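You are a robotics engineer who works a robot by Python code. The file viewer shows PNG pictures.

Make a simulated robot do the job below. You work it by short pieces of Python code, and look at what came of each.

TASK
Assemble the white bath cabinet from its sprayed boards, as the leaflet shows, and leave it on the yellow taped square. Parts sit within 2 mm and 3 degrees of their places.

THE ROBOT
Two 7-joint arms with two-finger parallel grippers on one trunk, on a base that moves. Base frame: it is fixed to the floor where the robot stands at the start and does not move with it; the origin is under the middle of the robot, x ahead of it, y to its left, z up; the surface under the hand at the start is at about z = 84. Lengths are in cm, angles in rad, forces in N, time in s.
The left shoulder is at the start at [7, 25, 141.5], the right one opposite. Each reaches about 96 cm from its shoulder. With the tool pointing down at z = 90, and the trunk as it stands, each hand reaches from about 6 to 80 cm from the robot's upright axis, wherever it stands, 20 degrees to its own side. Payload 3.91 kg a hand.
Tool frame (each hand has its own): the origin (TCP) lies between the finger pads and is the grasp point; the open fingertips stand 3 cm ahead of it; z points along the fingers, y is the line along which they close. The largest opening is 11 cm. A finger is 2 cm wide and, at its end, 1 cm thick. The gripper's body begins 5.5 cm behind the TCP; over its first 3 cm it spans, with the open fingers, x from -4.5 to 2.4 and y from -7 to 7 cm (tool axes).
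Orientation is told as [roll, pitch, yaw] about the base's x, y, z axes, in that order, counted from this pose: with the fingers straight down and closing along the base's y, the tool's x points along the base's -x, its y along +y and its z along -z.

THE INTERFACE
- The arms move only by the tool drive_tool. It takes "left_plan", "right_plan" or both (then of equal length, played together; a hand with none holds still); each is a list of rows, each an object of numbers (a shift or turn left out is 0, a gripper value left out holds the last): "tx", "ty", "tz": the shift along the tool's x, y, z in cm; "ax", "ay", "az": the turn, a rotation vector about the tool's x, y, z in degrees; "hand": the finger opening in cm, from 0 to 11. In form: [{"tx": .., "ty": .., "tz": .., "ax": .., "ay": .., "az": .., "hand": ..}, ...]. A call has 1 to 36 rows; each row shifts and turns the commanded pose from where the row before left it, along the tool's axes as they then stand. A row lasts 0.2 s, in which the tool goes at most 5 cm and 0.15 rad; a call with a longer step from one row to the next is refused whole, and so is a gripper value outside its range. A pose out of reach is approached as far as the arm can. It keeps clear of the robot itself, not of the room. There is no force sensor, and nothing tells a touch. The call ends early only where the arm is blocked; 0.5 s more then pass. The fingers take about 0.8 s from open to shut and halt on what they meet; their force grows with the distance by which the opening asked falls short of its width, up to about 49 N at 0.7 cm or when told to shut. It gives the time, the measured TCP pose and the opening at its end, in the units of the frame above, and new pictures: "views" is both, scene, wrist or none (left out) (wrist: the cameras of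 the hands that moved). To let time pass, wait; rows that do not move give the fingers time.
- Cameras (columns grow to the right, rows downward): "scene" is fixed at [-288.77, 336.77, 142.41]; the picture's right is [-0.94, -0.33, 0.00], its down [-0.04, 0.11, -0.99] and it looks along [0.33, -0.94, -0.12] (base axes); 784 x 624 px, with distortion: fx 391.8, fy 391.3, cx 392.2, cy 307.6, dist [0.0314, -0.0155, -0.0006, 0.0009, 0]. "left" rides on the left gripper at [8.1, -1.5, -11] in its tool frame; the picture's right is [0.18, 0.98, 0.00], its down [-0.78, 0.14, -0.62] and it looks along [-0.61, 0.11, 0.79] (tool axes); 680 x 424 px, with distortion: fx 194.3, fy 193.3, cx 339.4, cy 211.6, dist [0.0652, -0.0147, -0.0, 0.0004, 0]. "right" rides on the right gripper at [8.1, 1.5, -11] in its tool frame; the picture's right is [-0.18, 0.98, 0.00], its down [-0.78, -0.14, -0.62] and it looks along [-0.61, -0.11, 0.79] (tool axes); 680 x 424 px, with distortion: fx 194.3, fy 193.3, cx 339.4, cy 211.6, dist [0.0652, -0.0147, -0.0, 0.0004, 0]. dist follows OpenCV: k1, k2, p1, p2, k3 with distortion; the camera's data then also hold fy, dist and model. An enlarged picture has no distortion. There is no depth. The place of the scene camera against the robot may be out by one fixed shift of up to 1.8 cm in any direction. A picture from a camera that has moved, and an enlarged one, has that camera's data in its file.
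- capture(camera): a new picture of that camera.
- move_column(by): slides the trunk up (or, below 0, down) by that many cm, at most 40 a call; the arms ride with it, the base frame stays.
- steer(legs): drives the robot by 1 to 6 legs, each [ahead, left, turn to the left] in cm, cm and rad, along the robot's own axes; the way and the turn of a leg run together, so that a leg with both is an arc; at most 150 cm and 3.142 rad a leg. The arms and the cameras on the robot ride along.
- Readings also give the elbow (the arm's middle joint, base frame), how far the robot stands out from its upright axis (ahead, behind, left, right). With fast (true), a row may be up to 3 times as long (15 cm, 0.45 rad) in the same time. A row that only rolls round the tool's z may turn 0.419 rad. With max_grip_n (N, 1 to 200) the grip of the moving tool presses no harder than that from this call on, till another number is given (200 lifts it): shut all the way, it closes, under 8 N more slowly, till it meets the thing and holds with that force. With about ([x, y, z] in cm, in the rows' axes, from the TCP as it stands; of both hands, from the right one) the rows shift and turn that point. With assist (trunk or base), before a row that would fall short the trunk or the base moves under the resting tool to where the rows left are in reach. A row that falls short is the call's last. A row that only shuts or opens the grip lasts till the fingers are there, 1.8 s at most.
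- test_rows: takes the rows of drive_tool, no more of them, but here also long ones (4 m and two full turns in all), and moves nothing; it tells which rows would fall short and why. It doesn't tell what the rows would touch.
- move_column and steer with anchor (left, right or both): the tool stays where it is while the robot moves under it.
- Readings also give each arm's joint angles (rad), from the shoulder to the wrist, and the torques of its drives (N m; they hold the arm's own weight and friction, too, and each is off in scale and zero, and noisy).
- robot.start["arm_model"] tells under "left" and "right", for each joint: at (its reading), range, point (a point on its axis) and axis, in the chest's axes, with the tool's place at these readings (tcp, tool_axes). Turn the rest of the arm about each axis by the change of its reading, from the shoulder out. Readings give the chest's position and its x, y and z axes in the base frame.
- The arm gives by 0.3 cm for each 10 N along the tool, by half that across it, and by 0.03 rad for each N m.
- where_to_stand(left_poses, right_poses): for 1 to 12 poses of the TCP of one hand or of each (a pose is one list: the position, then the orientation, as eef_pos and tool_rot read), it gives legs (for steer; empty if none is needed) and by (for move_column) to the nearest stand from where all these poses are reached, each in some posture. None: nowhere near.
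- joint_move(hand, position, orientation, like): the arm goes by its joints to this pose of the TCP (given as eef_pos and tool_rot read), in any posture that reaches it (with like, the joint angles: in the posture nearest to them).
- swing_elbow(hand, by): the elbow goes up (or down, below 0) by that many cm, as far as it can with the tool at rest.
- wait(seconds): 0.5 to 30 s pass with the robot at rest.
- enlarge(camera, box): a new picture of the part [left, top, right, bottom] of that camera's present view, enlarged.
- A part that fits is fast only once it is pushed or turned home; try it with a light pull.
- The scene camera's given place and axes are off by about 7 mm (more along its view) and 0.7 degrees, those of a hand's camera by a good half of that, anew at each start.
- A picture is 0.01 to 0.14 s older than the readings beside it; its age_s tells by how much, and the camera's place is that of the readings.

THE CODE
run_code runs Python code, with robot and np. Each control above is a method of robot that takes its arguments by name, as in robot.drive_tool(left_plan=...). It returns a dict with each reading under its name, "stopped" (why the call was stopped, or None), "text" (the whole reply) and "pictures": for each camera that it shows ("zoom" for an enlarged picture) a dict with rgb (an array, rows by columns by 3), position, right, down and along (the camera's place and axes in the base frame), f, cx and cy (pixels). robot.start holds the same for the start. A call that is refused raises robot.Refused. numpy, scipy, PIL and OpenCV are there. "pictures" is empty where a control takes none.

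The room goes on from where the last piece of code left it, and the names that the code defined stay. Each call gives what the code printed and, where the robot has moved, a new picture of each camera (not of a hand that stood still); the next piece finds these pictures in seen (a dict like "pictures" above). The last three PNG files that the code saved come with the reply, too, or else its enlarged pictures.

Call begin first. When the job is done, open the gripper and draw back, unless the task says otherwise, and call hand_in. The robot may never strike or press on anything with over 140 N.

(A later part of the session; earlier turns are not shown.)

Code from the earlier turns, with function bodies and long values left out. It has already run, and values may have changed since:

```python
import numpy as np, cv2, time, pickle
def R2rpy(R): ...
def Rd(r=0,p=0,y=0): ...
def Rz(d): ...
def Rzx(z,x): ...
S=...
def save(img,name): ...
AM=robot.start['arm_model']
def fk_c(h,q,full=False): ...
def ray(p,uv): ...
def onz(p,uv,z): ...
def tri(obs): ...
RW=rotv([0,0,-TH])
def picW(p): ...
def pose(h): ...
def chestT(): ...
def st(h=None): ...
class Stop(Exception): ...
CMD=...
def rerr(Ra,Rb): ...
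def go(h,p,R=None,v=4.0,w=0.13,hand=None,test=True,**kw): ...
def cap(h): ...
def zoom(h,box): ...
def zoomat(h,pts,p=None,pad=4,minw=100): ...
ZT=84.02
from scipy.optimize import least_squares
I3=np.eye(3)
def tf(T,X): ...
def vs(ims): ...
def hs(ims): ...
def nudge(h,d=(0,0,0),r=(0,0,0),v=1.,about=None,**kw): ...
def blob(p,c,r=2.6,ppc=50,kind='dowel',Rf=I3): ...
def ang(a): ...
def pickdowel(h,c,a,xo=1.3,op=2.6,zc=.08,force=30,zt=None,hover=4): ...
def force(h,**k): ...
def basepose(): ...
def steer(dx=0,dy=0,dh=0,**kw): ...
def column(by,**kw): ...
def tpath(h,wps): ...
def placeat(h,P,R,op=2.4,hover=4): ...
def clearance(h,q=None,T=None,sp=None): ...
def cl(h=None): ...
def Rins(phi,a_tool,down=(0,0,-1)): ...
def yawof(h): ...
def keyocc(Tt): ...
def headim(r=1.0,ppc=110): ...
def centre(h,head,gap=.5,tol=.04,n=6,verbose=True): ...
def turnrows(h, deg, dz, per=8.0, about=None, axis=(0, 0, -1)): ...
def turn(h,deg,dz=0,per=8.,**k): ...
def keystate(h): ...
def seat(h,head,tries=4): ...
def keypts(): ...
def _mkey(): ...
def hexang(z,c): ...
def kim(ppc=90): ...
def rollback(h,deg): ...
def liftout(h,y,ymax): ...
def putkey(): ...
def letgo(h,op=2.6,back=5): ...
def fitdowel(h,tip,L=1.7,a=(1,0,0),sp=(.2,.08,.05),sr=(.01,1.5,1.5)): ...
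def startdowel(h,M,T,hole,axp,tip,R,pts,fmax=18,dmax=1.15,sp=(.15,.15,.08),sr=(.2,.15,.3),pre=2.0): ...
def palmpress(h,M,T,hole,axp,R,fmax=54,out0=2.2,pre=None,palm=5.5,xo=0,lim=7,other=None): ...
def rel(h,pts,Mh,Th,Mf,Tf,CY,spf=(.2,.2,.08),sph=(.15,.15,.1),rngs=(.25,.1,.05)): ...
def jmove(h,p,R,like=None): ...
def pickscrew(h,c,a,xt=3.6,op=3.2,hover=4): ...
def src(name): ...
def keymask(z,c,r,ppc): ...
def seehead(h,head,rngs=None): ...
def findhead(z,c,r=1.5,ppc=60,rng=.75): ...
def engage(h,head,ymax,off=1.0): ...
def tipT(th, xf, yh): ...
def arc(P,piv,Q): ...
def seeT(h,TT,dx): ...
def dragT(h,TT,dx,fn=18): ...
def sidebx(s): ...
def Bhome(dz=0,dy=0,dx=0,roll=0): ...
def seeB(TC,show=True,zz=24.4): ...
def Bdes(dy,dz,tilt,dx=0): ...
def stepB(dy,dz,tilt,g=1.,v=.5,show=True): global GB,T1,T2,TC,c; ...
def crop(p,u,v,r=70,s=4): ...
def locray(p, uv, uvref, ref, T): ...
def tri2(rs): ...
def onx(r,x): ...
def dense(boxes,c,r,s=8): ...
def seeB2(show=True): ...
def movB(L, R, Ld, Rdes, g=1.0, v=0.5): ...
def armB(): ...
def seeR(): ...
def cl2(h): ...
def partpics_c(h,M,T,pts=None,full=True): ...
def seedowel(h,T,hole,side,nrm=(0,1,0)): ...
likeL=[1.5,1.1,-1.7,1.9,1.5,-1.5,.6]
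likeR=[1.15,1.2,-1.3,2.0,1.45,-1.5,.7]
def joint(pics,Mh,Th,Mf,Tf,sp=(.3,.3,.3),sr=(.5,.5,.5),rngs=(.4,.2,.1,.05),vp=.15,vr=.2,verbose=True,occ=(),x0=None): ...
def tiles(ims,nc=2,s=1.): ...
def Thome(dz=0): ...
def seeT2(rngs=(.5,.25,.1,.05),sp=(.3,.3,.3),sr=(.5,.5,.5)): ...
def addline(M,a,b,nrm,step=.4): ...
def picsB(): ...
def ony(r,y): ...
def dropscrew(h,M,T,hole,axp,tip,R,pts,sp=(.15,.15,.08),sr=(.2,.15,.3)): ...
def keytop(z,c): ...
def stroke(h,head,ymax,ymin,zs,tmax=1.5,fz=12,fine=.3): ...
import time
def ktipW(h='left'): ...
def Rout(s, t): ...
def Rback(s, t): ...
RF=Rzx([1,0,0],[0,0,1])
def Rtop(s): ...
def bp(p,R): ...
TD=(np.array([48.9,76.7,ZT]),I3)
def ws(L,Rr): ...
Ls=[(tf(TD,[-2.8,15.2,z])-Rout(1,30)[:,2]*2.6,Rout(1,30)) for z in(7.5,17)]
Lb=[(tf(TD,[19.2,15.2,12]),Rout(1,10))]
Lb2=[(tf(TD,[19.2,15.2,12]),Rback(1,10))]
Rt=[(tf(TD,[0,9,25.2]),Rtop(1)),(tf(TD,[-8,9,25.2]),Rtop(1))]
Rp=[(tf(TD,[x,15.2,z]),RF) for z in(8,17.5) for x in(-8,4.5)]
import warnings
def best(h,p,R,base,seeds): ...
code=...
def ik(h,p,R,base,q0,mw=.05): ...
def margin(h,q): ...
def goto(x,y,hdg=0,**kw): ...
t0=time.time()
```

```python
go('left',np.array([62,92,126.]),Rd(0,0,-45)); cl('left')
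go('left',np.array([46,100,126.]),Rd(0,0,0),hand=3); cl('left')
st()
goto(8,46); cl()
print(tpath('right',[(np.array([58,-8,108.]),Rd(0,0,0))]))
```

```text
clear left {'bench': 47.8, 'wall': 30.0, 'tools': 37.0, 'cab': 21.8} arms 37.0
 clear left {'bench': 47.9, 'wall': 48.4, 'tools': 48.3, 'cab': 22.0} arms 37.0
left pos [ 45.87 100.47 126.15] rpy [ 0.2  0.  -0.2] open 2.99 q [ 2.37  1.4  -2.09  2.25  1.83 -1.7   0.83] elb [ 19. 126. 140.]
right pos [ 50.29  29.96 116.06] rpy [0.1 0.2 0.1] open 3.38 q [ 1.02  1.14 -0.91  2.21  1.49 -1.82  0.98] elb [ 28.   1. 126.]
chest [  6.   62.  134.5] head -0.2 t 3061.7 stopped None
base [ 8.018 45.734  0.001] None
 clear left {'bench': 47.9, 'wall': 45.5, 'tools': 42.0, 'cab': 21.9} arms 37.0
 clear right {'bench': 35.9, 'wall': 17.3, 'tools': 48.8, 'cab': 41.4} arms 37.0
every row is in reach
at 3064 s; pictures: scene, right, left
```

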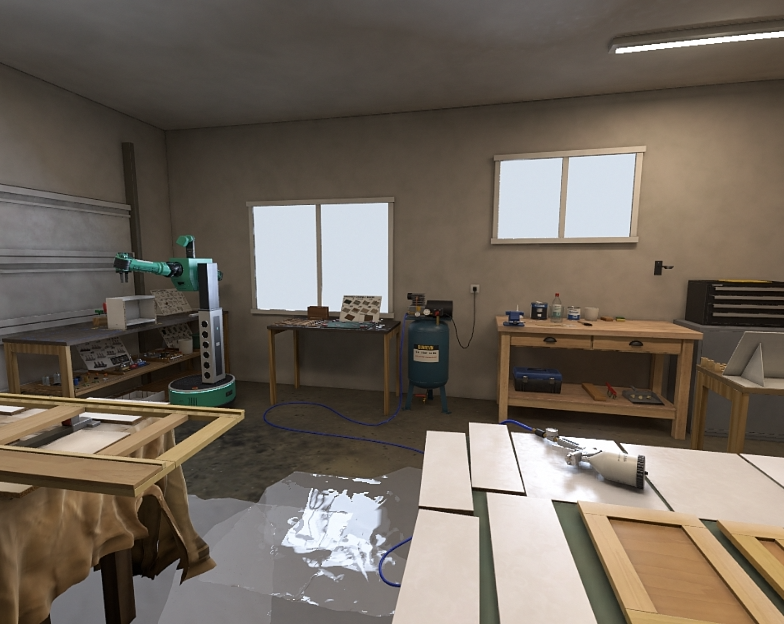

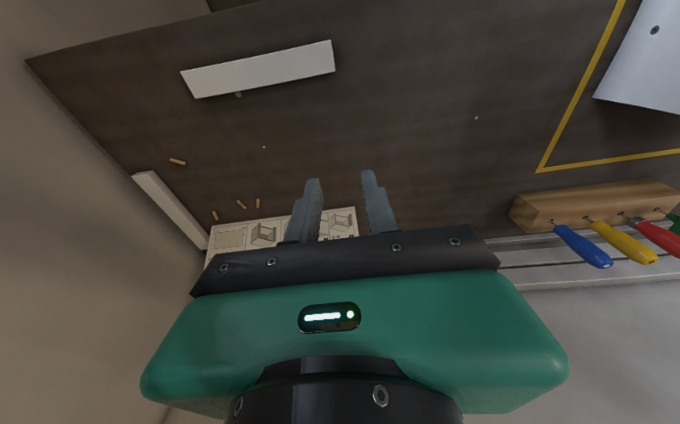

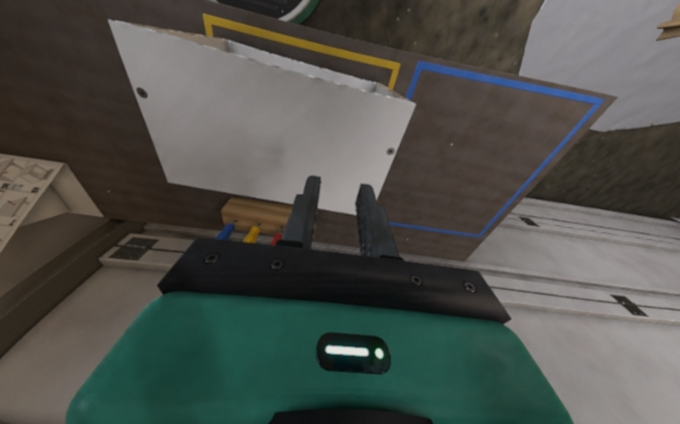

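```python
go('right',np.array([64,-6,106.]),Rd(0,0,0)); cl('right')
go('right',np.array([68,-14,100.]),Rd(0,0,0)); cl('right')
DW=[(57.8,-24.5),(71.8,-11.7),(71.5,-16.3),(73,-24.7)]; ims=[]; DB=[]
for d in DW:
    c=np.array([*d,ZT+.4]); z=zoomat('right',[c]); b,im=blob(z,c,r=2.6); ims.append(im); DB.append(b)
    print(b['c'].round(2),round(ang(b['a']),1),round(b['L'],2),round(b['D'],2))
save(hs(ims),'a.png')
st('right')
```

```text
clear right {'bench': 27.6, 'wall': 16.2, 'tools': 59.2, 'cab': 47.3} arms 37.0
 clear right {'bench': 21.5, 'wall': 16.5, 'tools': 65.1, 'cab': 47.4} arms 37.0
[ 57.83 -24.47  84.42] -119.0 3.17 0.77
[ 71.85 -11.88  84.42] 154.8 3.2 0.77
[ 71.51 -16.33  84.42] -161.2 3.15 0.78
[ 73.87 -25.17  84.42] 167.7 3.29 0.8
right pos [ 68.13 -13.98  99.71] rpy [ 0.3  0.1 -0.2] open 3.38 q [ 0.9   1.12 -0.98  1.25  1.32 -1.46  0.06] elb [ 31. -14. 124.]
chest [  8.9  45.8 134.4] head 0.0 t 3066.6 stopped None
at 3067 s; pictures: scene, right, a.png
```

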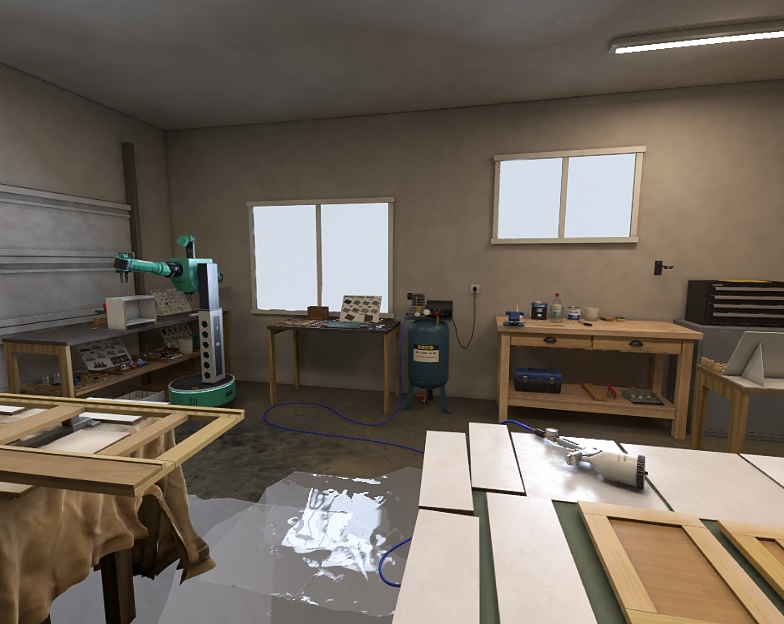

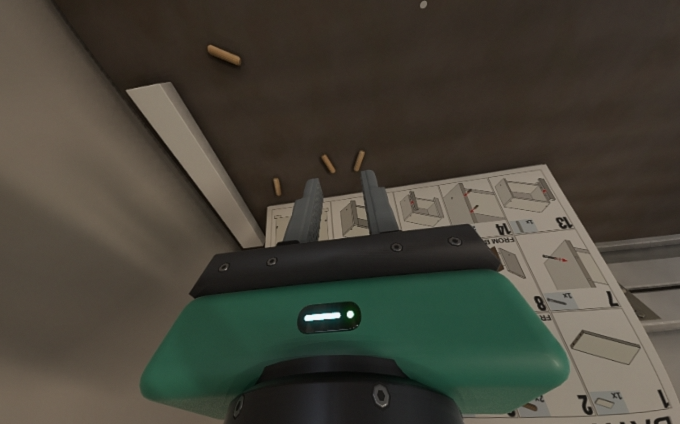

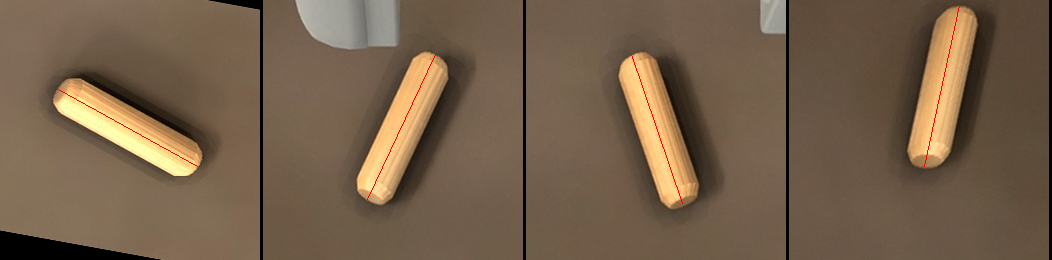

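```python
code='''
def stage(b,dest,yb=100):
    h='right'; a=b['a']*(-1 if b['a'][0]>0 else 1)
    go(h,b['c']+[-2,0,10],Rzx([0,0,-1],a)); cl(h)
    o=pickdowel(h,b['c'],a,xo=0,force=30,zc=.05); cl(h)
    if not .5<o<.85: raise Stop('no dowel')
    zp=pose(h)[0][2]-1.5
    go(h,CMD[h][0]+[-5,4,10]); go(h,np.array([56,14,121.]),Rd(0,0,0)); cl(h)
    goto(5,yb); print(pose(h)[0].round(1),S['right_opening'])
    go(h,np.array([dest[0],dest[1],121.]),Rd(0,0,0)); cl()
    go(h,np.array([dest[0],dest[1],104.]),Rd(0,0,0)); cl(h)
    placeat(h,np.array([dest[0],dest[1],ZT+3.07]),Rd(0,0,0),op=2.6); cl(h)
    c=np.array([*dest,ZT+.4]); z=zoomat(h,[c]); bb,im=blob(z,c,r=2.6); print('lies',bb['c'].round(2),ang(bb['a'])); stage.im=im
    go(h,np.array([dest[0],dest[1],122.])); return bb
'''
open('lib45.py','w').write(code); exec(code)
column(-6)
cl()
print(tpath('right',[(DB[3]['c']+[0,0,3],Rd(0,0,-12))]))
```

```text
chest z 128.74 None
 clear left {'bench': 42.0, 'wall': 45.7, 'tools': 38.4, 'cab': 16.0} arms 37.0
 clear right {'bench': 15.6, 'wall': 16.7, 'tools': 63.7, 'cab': 45.0} arms 37.0
right hand would fall short: row 1 (row 1: the arm is stretched; short by 0.4 cm and 0.0 rad; the last pose is in reach with the trunk moved by -5.0 cm; with assist the robot looks for a place from which the rows are in reach)
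at 3068 s; pictures: scene, right, left
```

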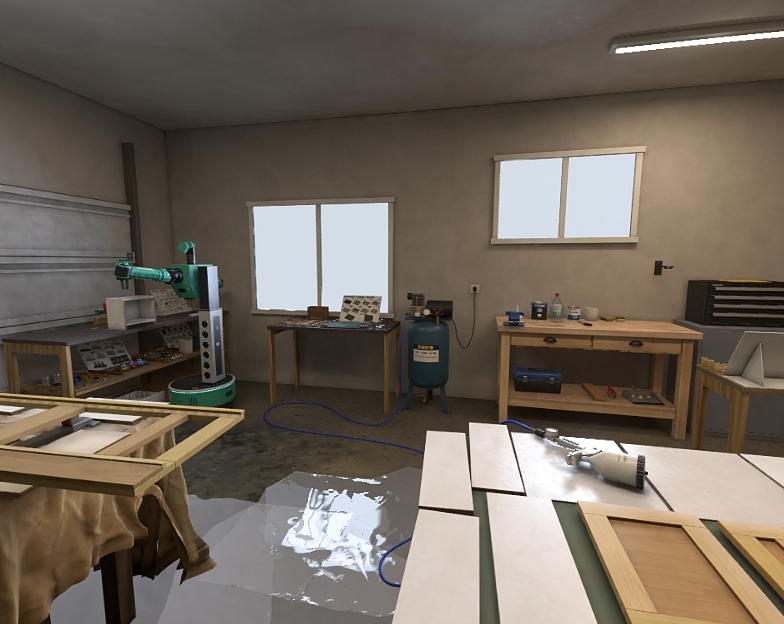

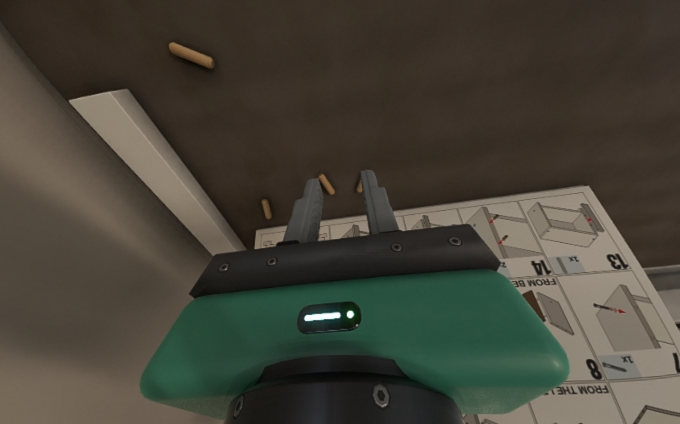

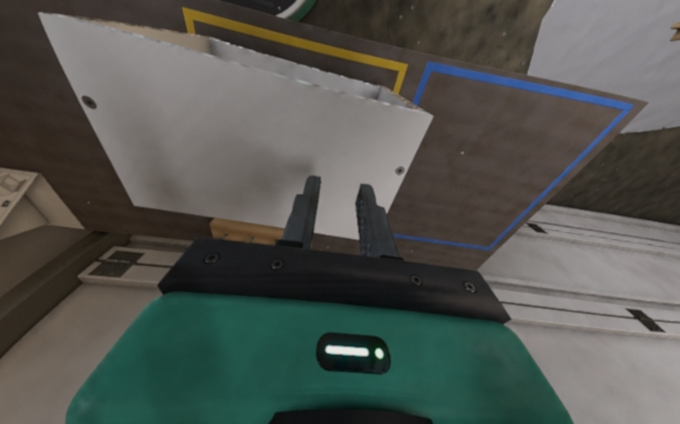

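```python
go('right',np.array([68,-11,100.]))
goto(8,39); cl()
print(tpath('right',[(DB[3]['c']+[0,0,2.5],Rd(0,0,-12))]))
SD=[stage(DB[3],(52,108))]
save(stage.im,'a.png')
```

```text
base [ 7.922 40.138  0.002] stopped in leg 1: the robot was blocked; the commanded pose is now the measured one
Traceback (most recent call last):
  File "code230", line 2, in <module>
    goto(8,39); cl()
    ~~~~^^^^^^
Stop: stopped in leg 1: the robot was blocked; the commanded pose is now the measured one
at 3077 s; pictures: scene, right, left
```

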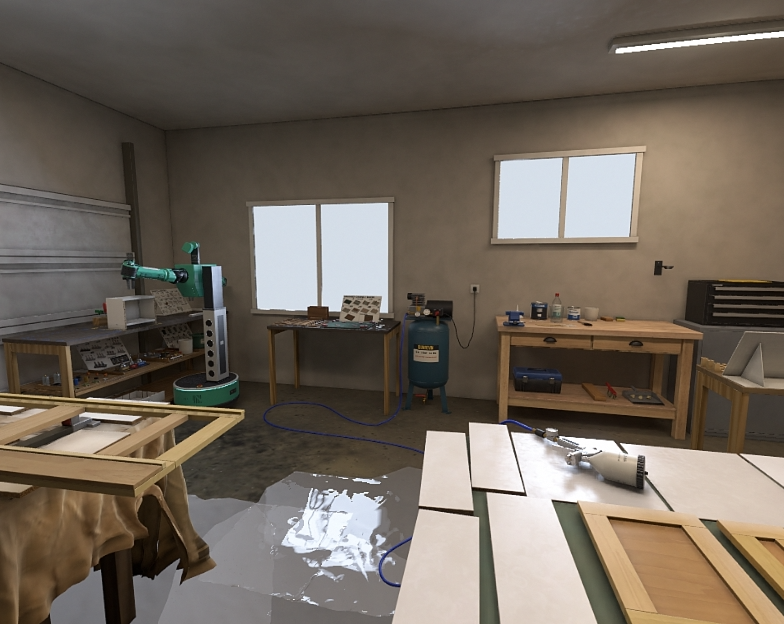

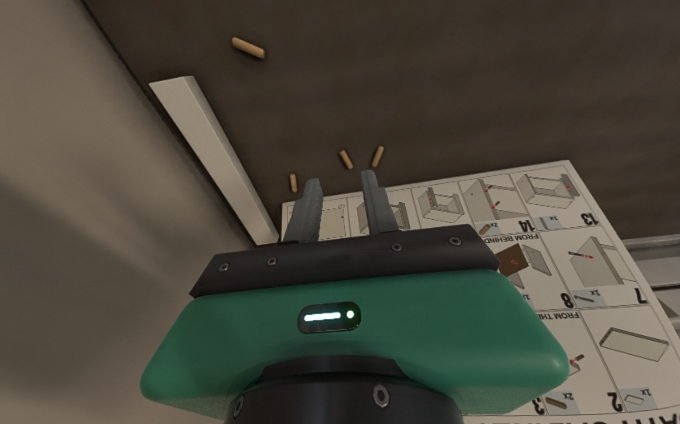

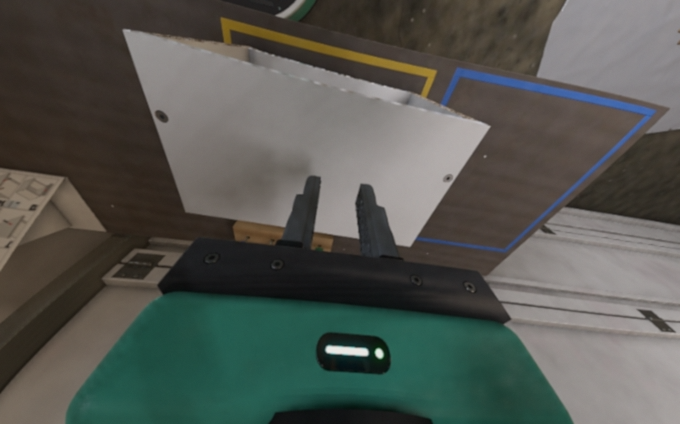

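```python
st(); cl(); print(force('right'),force('left'),S['stands out'])
print(S['text'][:1500] if 'text' in S else '')
z1=robot.enlarge(camera='scene',box=[120,330,260,440])['pictures']['zoom']
z2=robot.enlarge(camera='scene',box=[110,220,250,330])['pictures']['zoom']
```

```text
left pos [ 48.61  78.55 120.35] rpy [0.  0.1 0.2] open 2.99 q [ 2.36  1.4  -2.09  2.25  1.83 -1.7   0.83] elb [ 22. 104. 134.]
right pos [ 68.22 -16.7   99.9 ] rpy [ 0.1  0.  -0.1] open 3.38 q [ 0.95  1.14 -0.94  1.38  1.32 -1.58  0.16] elb [ 31. -21. 119.]
chest [  8.9  40.1 128.7] head 0.1 t 3077.4 stopped stopped in leg 1: the robot was blocked; the commanded pose is now the measured one
 clear left {'bench': 41.9, 'wall': 45.7, 'tools': 38.1, 'cab': 15.9} arms 37.0
 clear right {'bench': 21.6, 'wall': 11.7, 'tools': 67.3, 'cab': 49.5} arms 37.0
[ 0.1 -0.1  0.2] [-0.2  0.8 -2.1] [64.0, 29.0, 71.8, 68.2]
clock: 3077.4
left_eef_pos: [39.53, 83.49, 120.35]
left_tool_rot: [0.0, 0.002, 0.115]
left_opening: 2.99
left_joint angles: [2.361, 1.401, -2.086, 2.25, 1.833, -1.7, 0.831]
left_joint torques: [11.32, -11.9, 8.19, -2.35, -0.03, -0.01, -0.01]
left_elbow: [10.45, 105.93, 133.79]
right_eef_pos: [69.66, -8.97, 99.9]
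right_tool_rot: [0.001, 0.0, 0.111]
right_opening: 3.38
right_joint angles: [0.951, 1.143, -0.935, 1.381, 1.323, -1.581, 0.159]
right_joint torques: [16.41, 12.96, 8.29, 2.43, -0.01, 0.16, -0.25]
right_elbow: [33.06, -16.96, 119.34]
trunk travel left (down, up): [-72.2, 21.8]
robot x, y, heading: [3.91, 40.63, 0.11]
stands out: [64.0, 29.0, 71.8, 68.2]
chest position: [4.33, 40.88, 128.73]
chest axes: [[0.9935, 0.1137, -0.0023], [-0.1137, 0.9935, 0.0002], [0.0023, 0.0001, 1.0]]
stopped in leg 1: the robot was blocked; the commanded pose is now the measured one
at 3077 s; pictures: 4417_zoom.png, 4418_zoom.png
```

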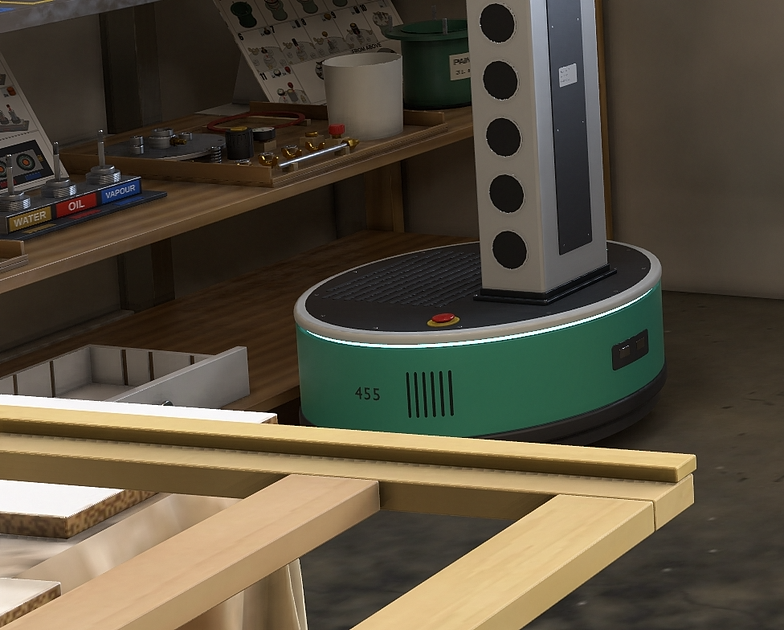

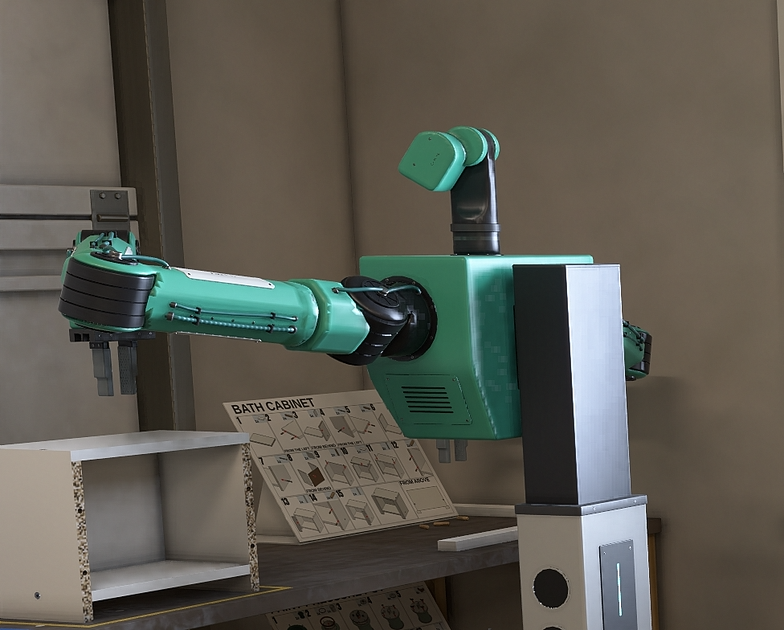

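```python
goto(3.5,44); cl()
z1=robot.enlarge(camera='scene',box=[20,330,240,440])['pictures']['zoom']
a=robot.start['pictures']['scene']['rgb']; b=cap('scene')['rgb'] if False else robot.capture(camera='scene')['pictures']['scene']['rgb']
cr=lambda im: cv2.resize(im[320:420,0:260],None,fx=5,fy=5,interpolation=cv2.INTER_CUBIC)
save(np.clip(vs([cr(a),cr(b)]).astype(float)*1.6,0,255).astype(np.uint8),'a.png')
save(np.clip(z1['rgb']*1.5,0,255).astype(np.uint8),'b.png')
```

```text
base [ 3.499 43.935  0.003] None
 clear left {'bench': 41.9, 'wall': 50.2, 'tools': 41.8, 'cab': 15.9} arms 37.0
 clear right {'bench': 21.6, 'wall': 15.6, 'tools': 64.5, 'cab': 48.8} arms 37.0
at 3079 s; pictures: scene, right, left, a.png, b.png
```

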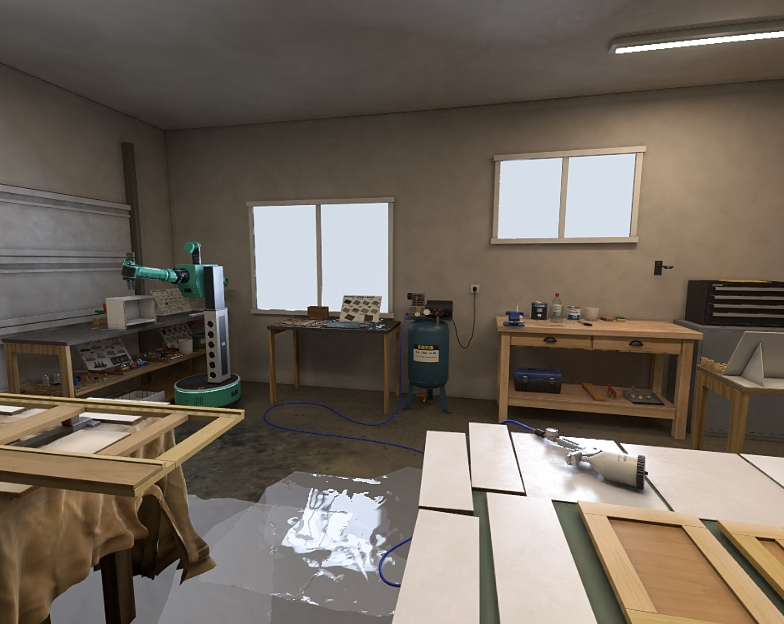

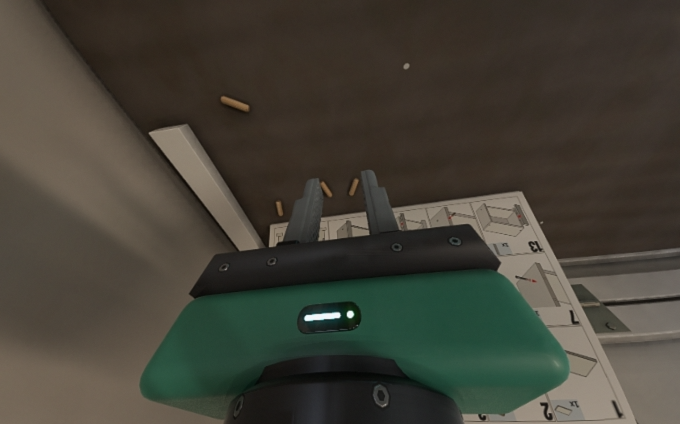

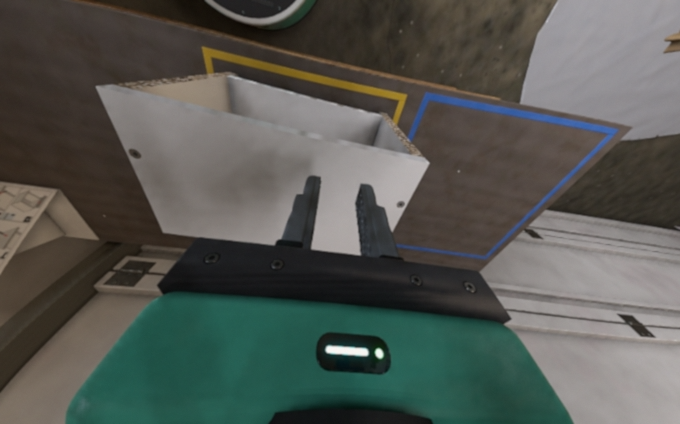

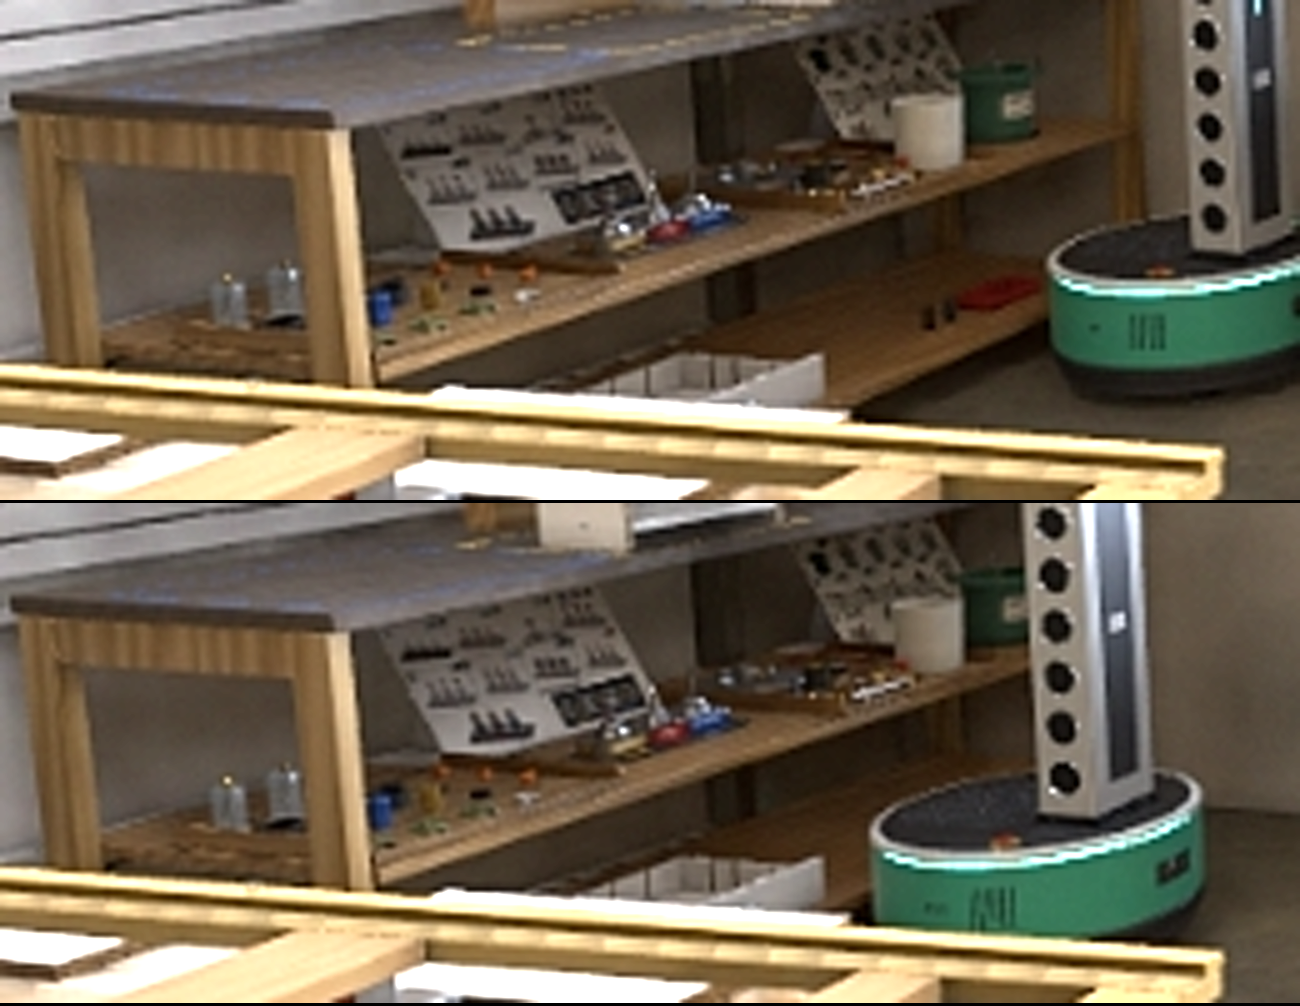

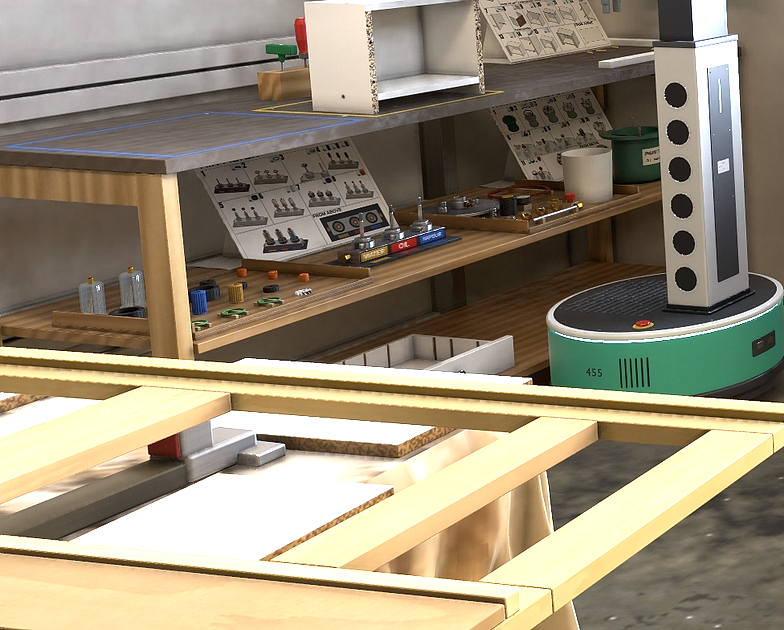

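```python
go('right',np.array([48,5,114.])); cl('right')
goto(4.5,41,25); cl()
go('right',np.array([60,0,108.]),Rd(0,0,0)); cl('right')
print(tpath('right',[(DB[3]['c']+[-2,0,10],Rd(0,0,-12)),(DB[3]['c']+[0,0,2.5],Rd(0,0,-12))]))
st('right')
```

```text
clear right {'bench': 35.7, 'wall': 12.8, 'tools': 57.9, 'cab': 48.8} arms 37.0
base [ 4.527 41.002  0.003] None
base [ 4.564 40.76   0.437] None
 clear left {'bench': 42.4, 'wall': 67.5, 'tools': 57.7, 'cab': 20.2} arms 37.0
 clear right {'bench': 33.2, 'wall': 22.9, 'tools': 37.1, 'cab': 30.3} arms 37.0
 clear right {'bench': 29.6, 'wall': 15.4, 'tools': 55.4, 'cab': 41.7} arms 37.0
every row is in reach
right pos [ 59.82  -0.11 108.  ] rpy [-0.1  0.1 -0.2] open 3.38 q [ 0.84  1.98 -1.12  2.06  1.71 -1.23  0.56] elb [ 29. -17. 139.]
chest [  5.3  41.2 128.8] head 25.0 t 3086.0 stopped None
at 3086 s; pictures: scene, right, left
```

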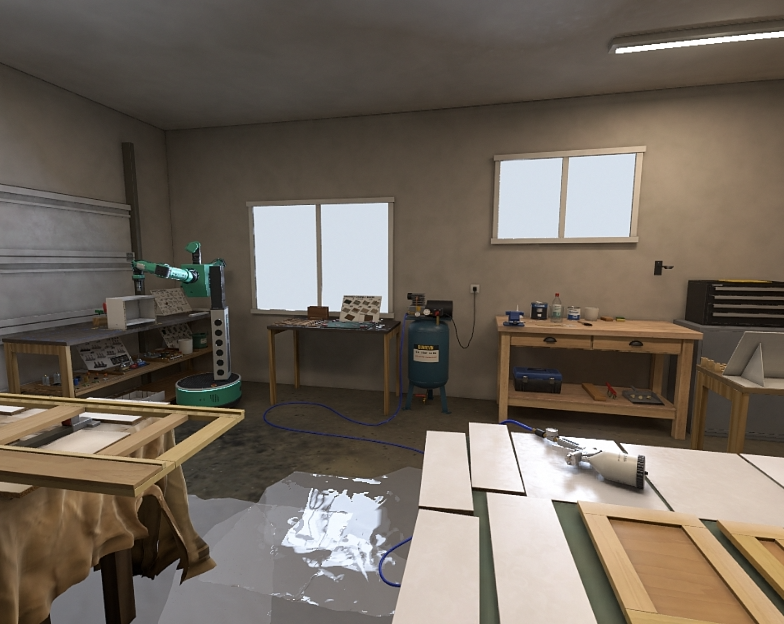

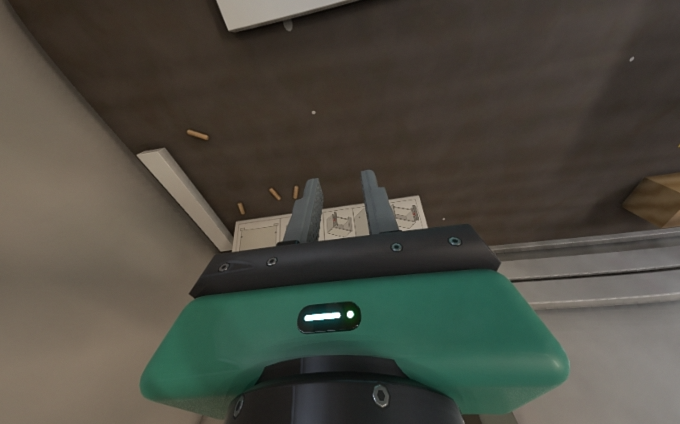

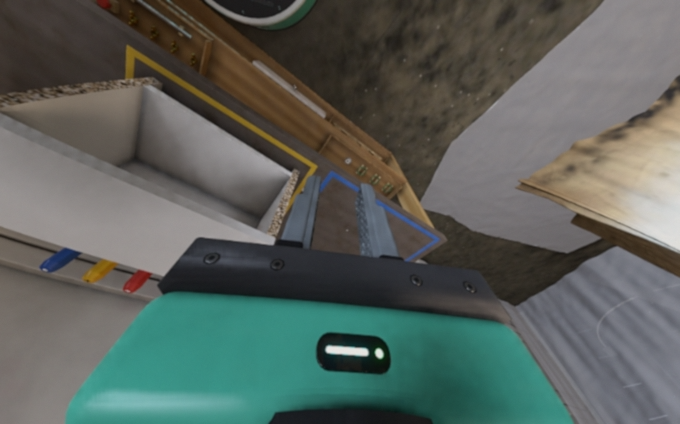

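```python
p=cap('left')
for z in(70,85,95): print('trestle corner at z',z,onz(p,(520,185),z).round(0))
for z in(15,25): print('drawer',z,onz(p,(255,62),z).round(0),onz(p,(325,112),z).round(0))
b=DB[3]; h='right'; a=b['a']*(-1 if b['a'][0]>0 else 1)
go(h,np.array([66,-14,100.]),Rzx([0,0,-1],a)); cl(h)
go(h,b['c']+[-2,0,10],Rzx([0,0,-1],a)); cl(h)
o=pickdowel(h,b['c'],a,xo=0,force=30,zc=.05); cl(h)
save(pickdowel.im,'a.png')
```

```text
trestle corner at z 70 [ 12. 159.  70.]
trestle corner at z 85 [ 13. 142.  85.]
trestle corner at z 95 [ 14. 130.  95.]
drawer 15 [43. 57. 15.] [41. 94. 15.]
drawer 25 [41. 60. 25.] [39. 94. 25.]
 clear right {'bench': 21.4, 'wall': 15.0, 'tools': 65.9, 'cab': 41.7} arms 37.0
 clear right {'bench': 15.8, 'wall': 5.8, 'tools': 68.6, 'cab': 41.7} arms 37.0
dowel [ 73.898 -25.118  84.42 ] 167.1 L 3.29 D 0.72 | in tool [-0.076 -0.038  2.63 ] [1.    0.006 0.   ] z 87.05
opening 0.64
 clear right {'bench': 10.0, 'wall': 5.8, 'tools': 68.5, 'cab': 41.7} arms 37.0
at 3097 s; pictures: scene, right, a.png
```

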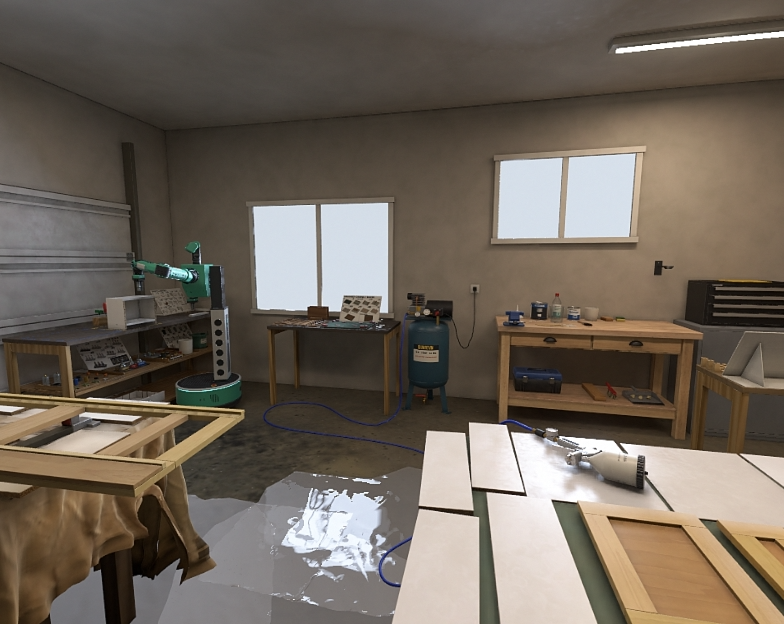

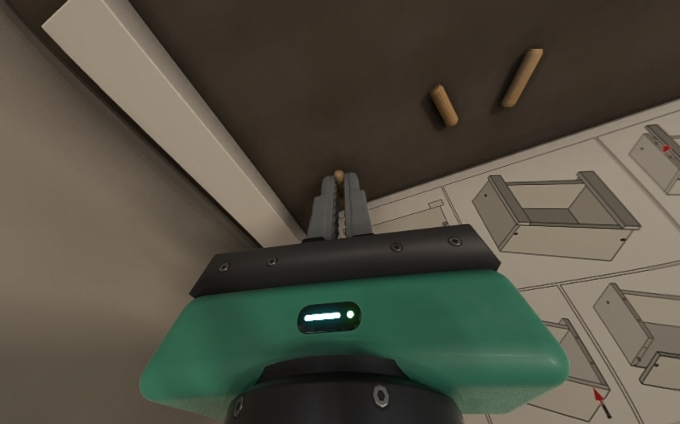

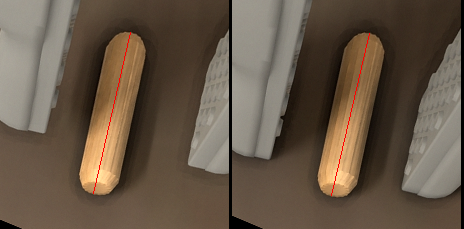

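```python
h='right'
go(h,CMD[h][0]+[-5,4,10]); go(h,np.array([58,10,118.]),Rd(0,0,0)); cl(h)
pA=cap('left')
go('left',CMD['left'][0]+[8,-4,10]); pB=cap('left'); cl('left')
save(vs([pA['rgb'],pB['rgb']]),'a.png')
print(pA['position'],pB['position'])
ps=picW(robot.capture(camera='scene')['pictures']['scene'])
print(ps['position'],[onz(ps,(243,411),z).round(0) for z in(80,90,100)])
```

```text
clear right {'bench': 39.5, 'wall': 15.4, 'tools': 50.6, 'cab': 41.7} arms 37.0
 clear left {'bench': 51.4, 'wall': 59.5, 'tools': 55.5, 'cab': 26.3} arms 37.0
[ 18.257  88.101 130.911] [ 26.328  83.958 140.887]
[-249.321  366.935  142.41 ] [array([-153.,  228.,   80.]), array([-169.,  250.,   90.]), array([-184.,  272.,  100.])]
at 3103 s; pictures: scene, right, left, a.png
```

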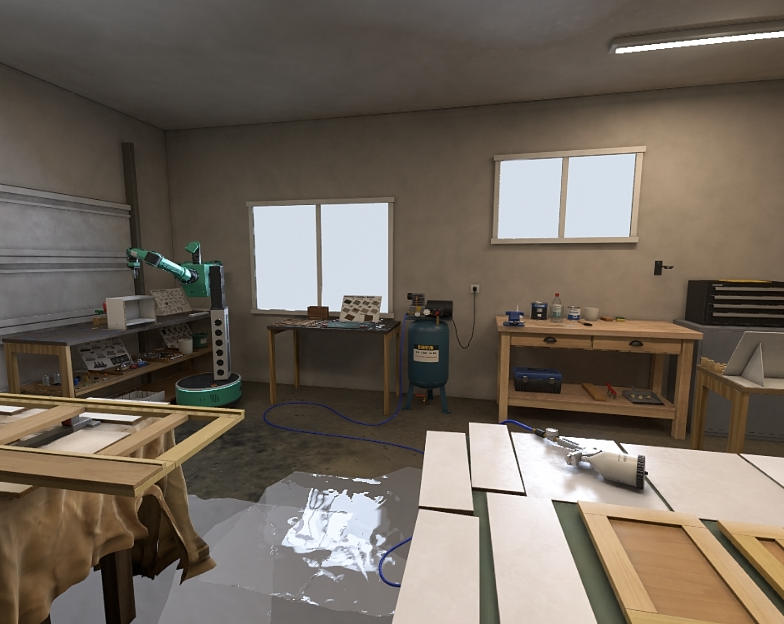

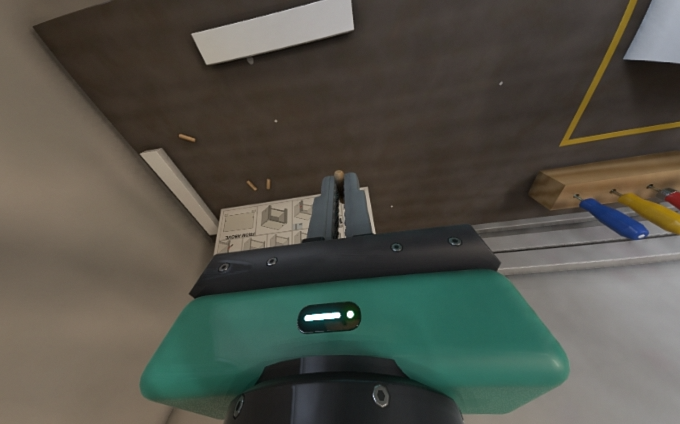

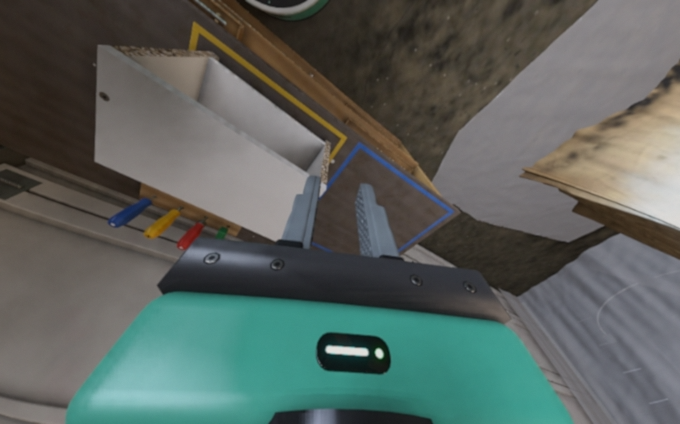

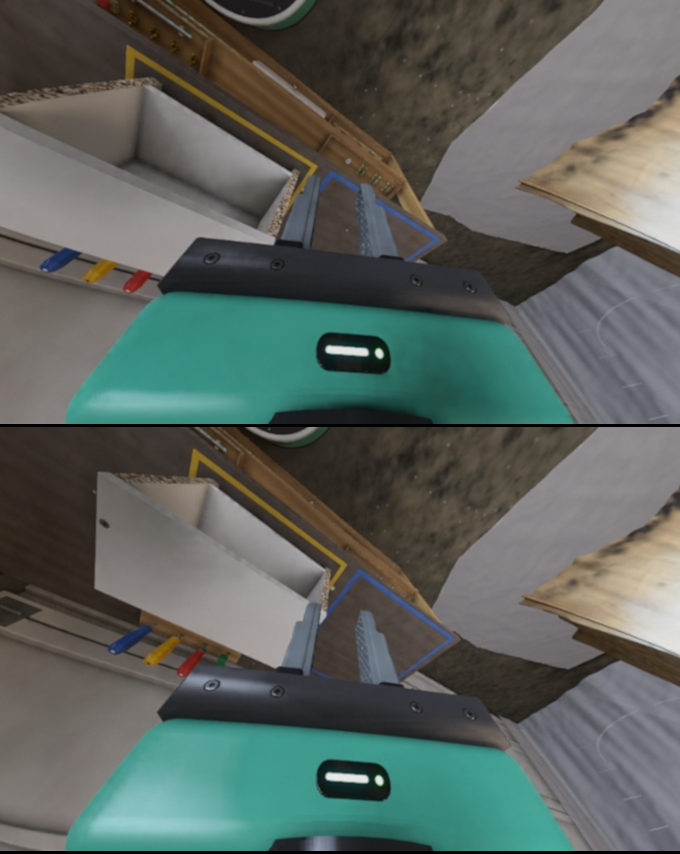

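```python
print(tri([(pA,(519,185)),(pB,(523,171))]))
print(tri([(pA,(577,212)),(pB,(575,203))]))
print(ray(pA,(519,185)),ray(pB,(523,171)))
print('floor sheet',onz(pA,(424,210),0).round(0),onz(pB,(433,180),0).round(0))
z=zoom('left',[480,60,680,300]); 
```

```text
(array([  7.064, 211.7  ,  24.303]), array([0.272, 0.272]))
(array([-13.776, 354.196, -32.651]), array([1.03, 1.03]))
[[-0.069  0.756 -0.651]] [[-0.11   0.733 -0.671]]
floor sheet [ 59. 203.   0.] [ 46. 189.   0.]
at 3103 s; pictures: 4460_zoom.png
```

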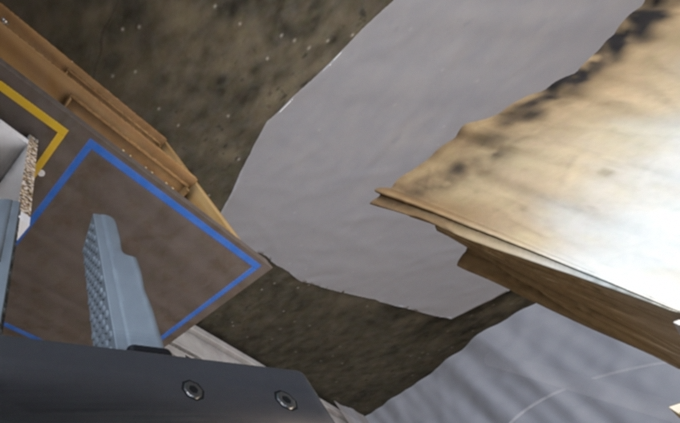

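```python
code='''
def laydowel(dest):
    h='right'
    go(h,np.array([dest[0],dest[1],123.]),Rd(0,0,0)); cl()
    go(h,np.array([dest[0],dest[1],104.]),Rd(0,0,0)); cl(h)
    if clearance(h)['cab']<4: raise Stop('close')
    go(h,np.array([dest[0],dest[1],94.]),Rd(0,0,0)); cl(h)
    if clearance(h)['cab']<3: raise Stop('close')
    placeat(h,np.array([dest[0],dest[1],ZT+3.07]),Rd(0,0,0),op=2.6); cl(h)
    c=np.array([*dest,ZT+.4]); z=zoomat(h,[c]); bb,im=blob(z,c,r=2.6); print('lies',bb['c'].round(2),ang(bb['a'])); laydowel.im=im
    go(h,np.array([dest[0],dest[1],123.])); return bb
'''
open('lib45.py','w').write(code); exec(code)
go('right',np.array([56,16,124.]))
goto(0,104,0); cl()
print(S['right_opening'])
SD=[laydowel((52,110))]
save(laydowel.im,'a.png')
```

```text
base [  0.106 103.027   0.438] None
base [ -0.009 103.381   0.002] None
 clear left {'bench': 47.5, 'wall': 48.2, 'tools': 69.1, 'cab': 44.2} arms 37.0
 clear right {'bench': 45.8, 'wall': 56.7, 'tools': 48.9, 'cab': 19.9} arms 37.0
0.62
 clear left {'bench': 47.3, 'wall': 48.3, 'tools': 69.2, 'cab': 44.3} arms 11.7
 clear right {'bench': 42.6, 'wall': 42.4, 'tools': 41.5, 'cab': 18.0} arms 11.7
 clear right {'bench': 25.3, 'wall': 42.2, 'tools': 33.7, 'cab': 7.9} arms 17.8
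 clear right {'bench': 15.4, 'wall': 42.3, 'tools': 30.6, 'cab': 0.8} arms 24.7
Traceback (most recent call last):
  File "code237", line 17, in <module>
    SD=[laydowel((52,110))]
        ~~~~~~~~^^^^^^^^^^
Stop: close
at 3117 s; pictures: scene, right, left
```

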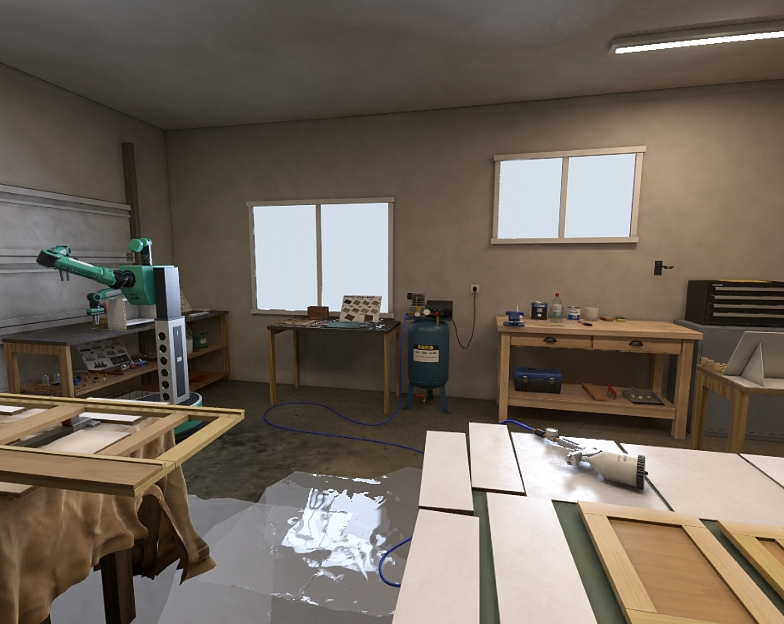

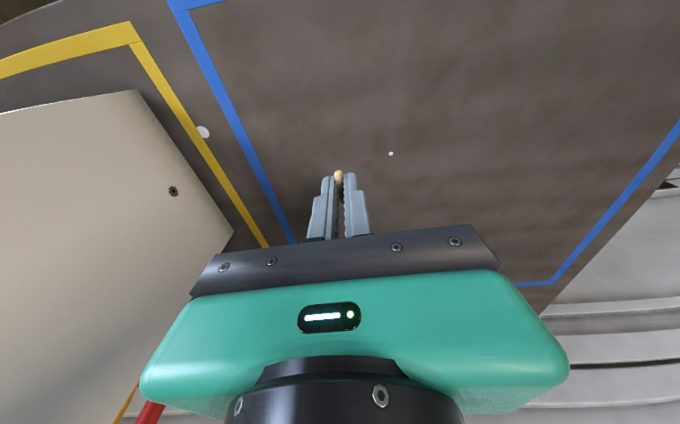

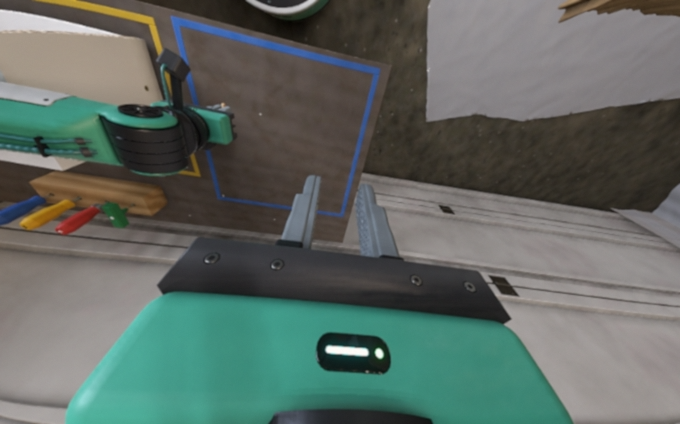

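```python
print(force('right')); st('right')
nudge('right',(0,0,8),v=2); column(14); goto(0,116,0); cl()
go('right',np.array([52,114,104.]),Rd(0,0,0)); cl('right'); st('right')
go('right',np.array([52,114,94.]),Rd(0,0,0)); cl('right'); st('right')
```

```text
[-0.5 -0.1  1.2]
right pos [ 52.04 109.8   93.84] rpy [-0.3  0.1 -0. ] open 0.62 q [ 1.36  0.17 -1.72  1.62  1.35 -1.4   1.49] elb [ 47.  74. 120.]
chest [  1.1 103.6 128.3] head 0.2 t 3116.8 stopped None
chest z 142.36 None
base [ -0.094 116.231   0.001] None
 clear left {'bench': 59.2, 'wall': 48.5, 'tools': 86.3, 'cab': 61.9} arms 19.0
 clear right {'bench': 37.4, 'wall': 42.4, 'tools': 44.5, 'cab': 20.8} arms 19.0
 clear right {'bench': 25.5, 'wall': 42.2, 'tools': 39.0, 'cab': 12.4} arms 33.1
right pos [ 52.03 114.07 103.84] rpy [-0.2 -0.1 -0.2] open 0.62 q [ 1.31  0.36 -1.76  1.71  1.27 -1.34  1.42] elb [ 44.  79. 133.]
chest [  0.9 116.  142.5] head 0.1 t 3124.0 stopped None
 clear right {'bench': 15.6, 'wall': 42.3, 'tools': 36.4, 'cab': 5.6} arms 37.0
right pos [ 51.9 114.1  93.9] rpy [-0.2  0.1 -0.1] open 0.62 q [ 1.18  0.3  -1.83  1.56  1.17 -1.21  1.38] elb [ 43.  81. 127.]
chest [  0.8 116.  142.4] head 0.1 t 3125.0 stopped None
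at 3125 s; pictures: scene, right, left
```

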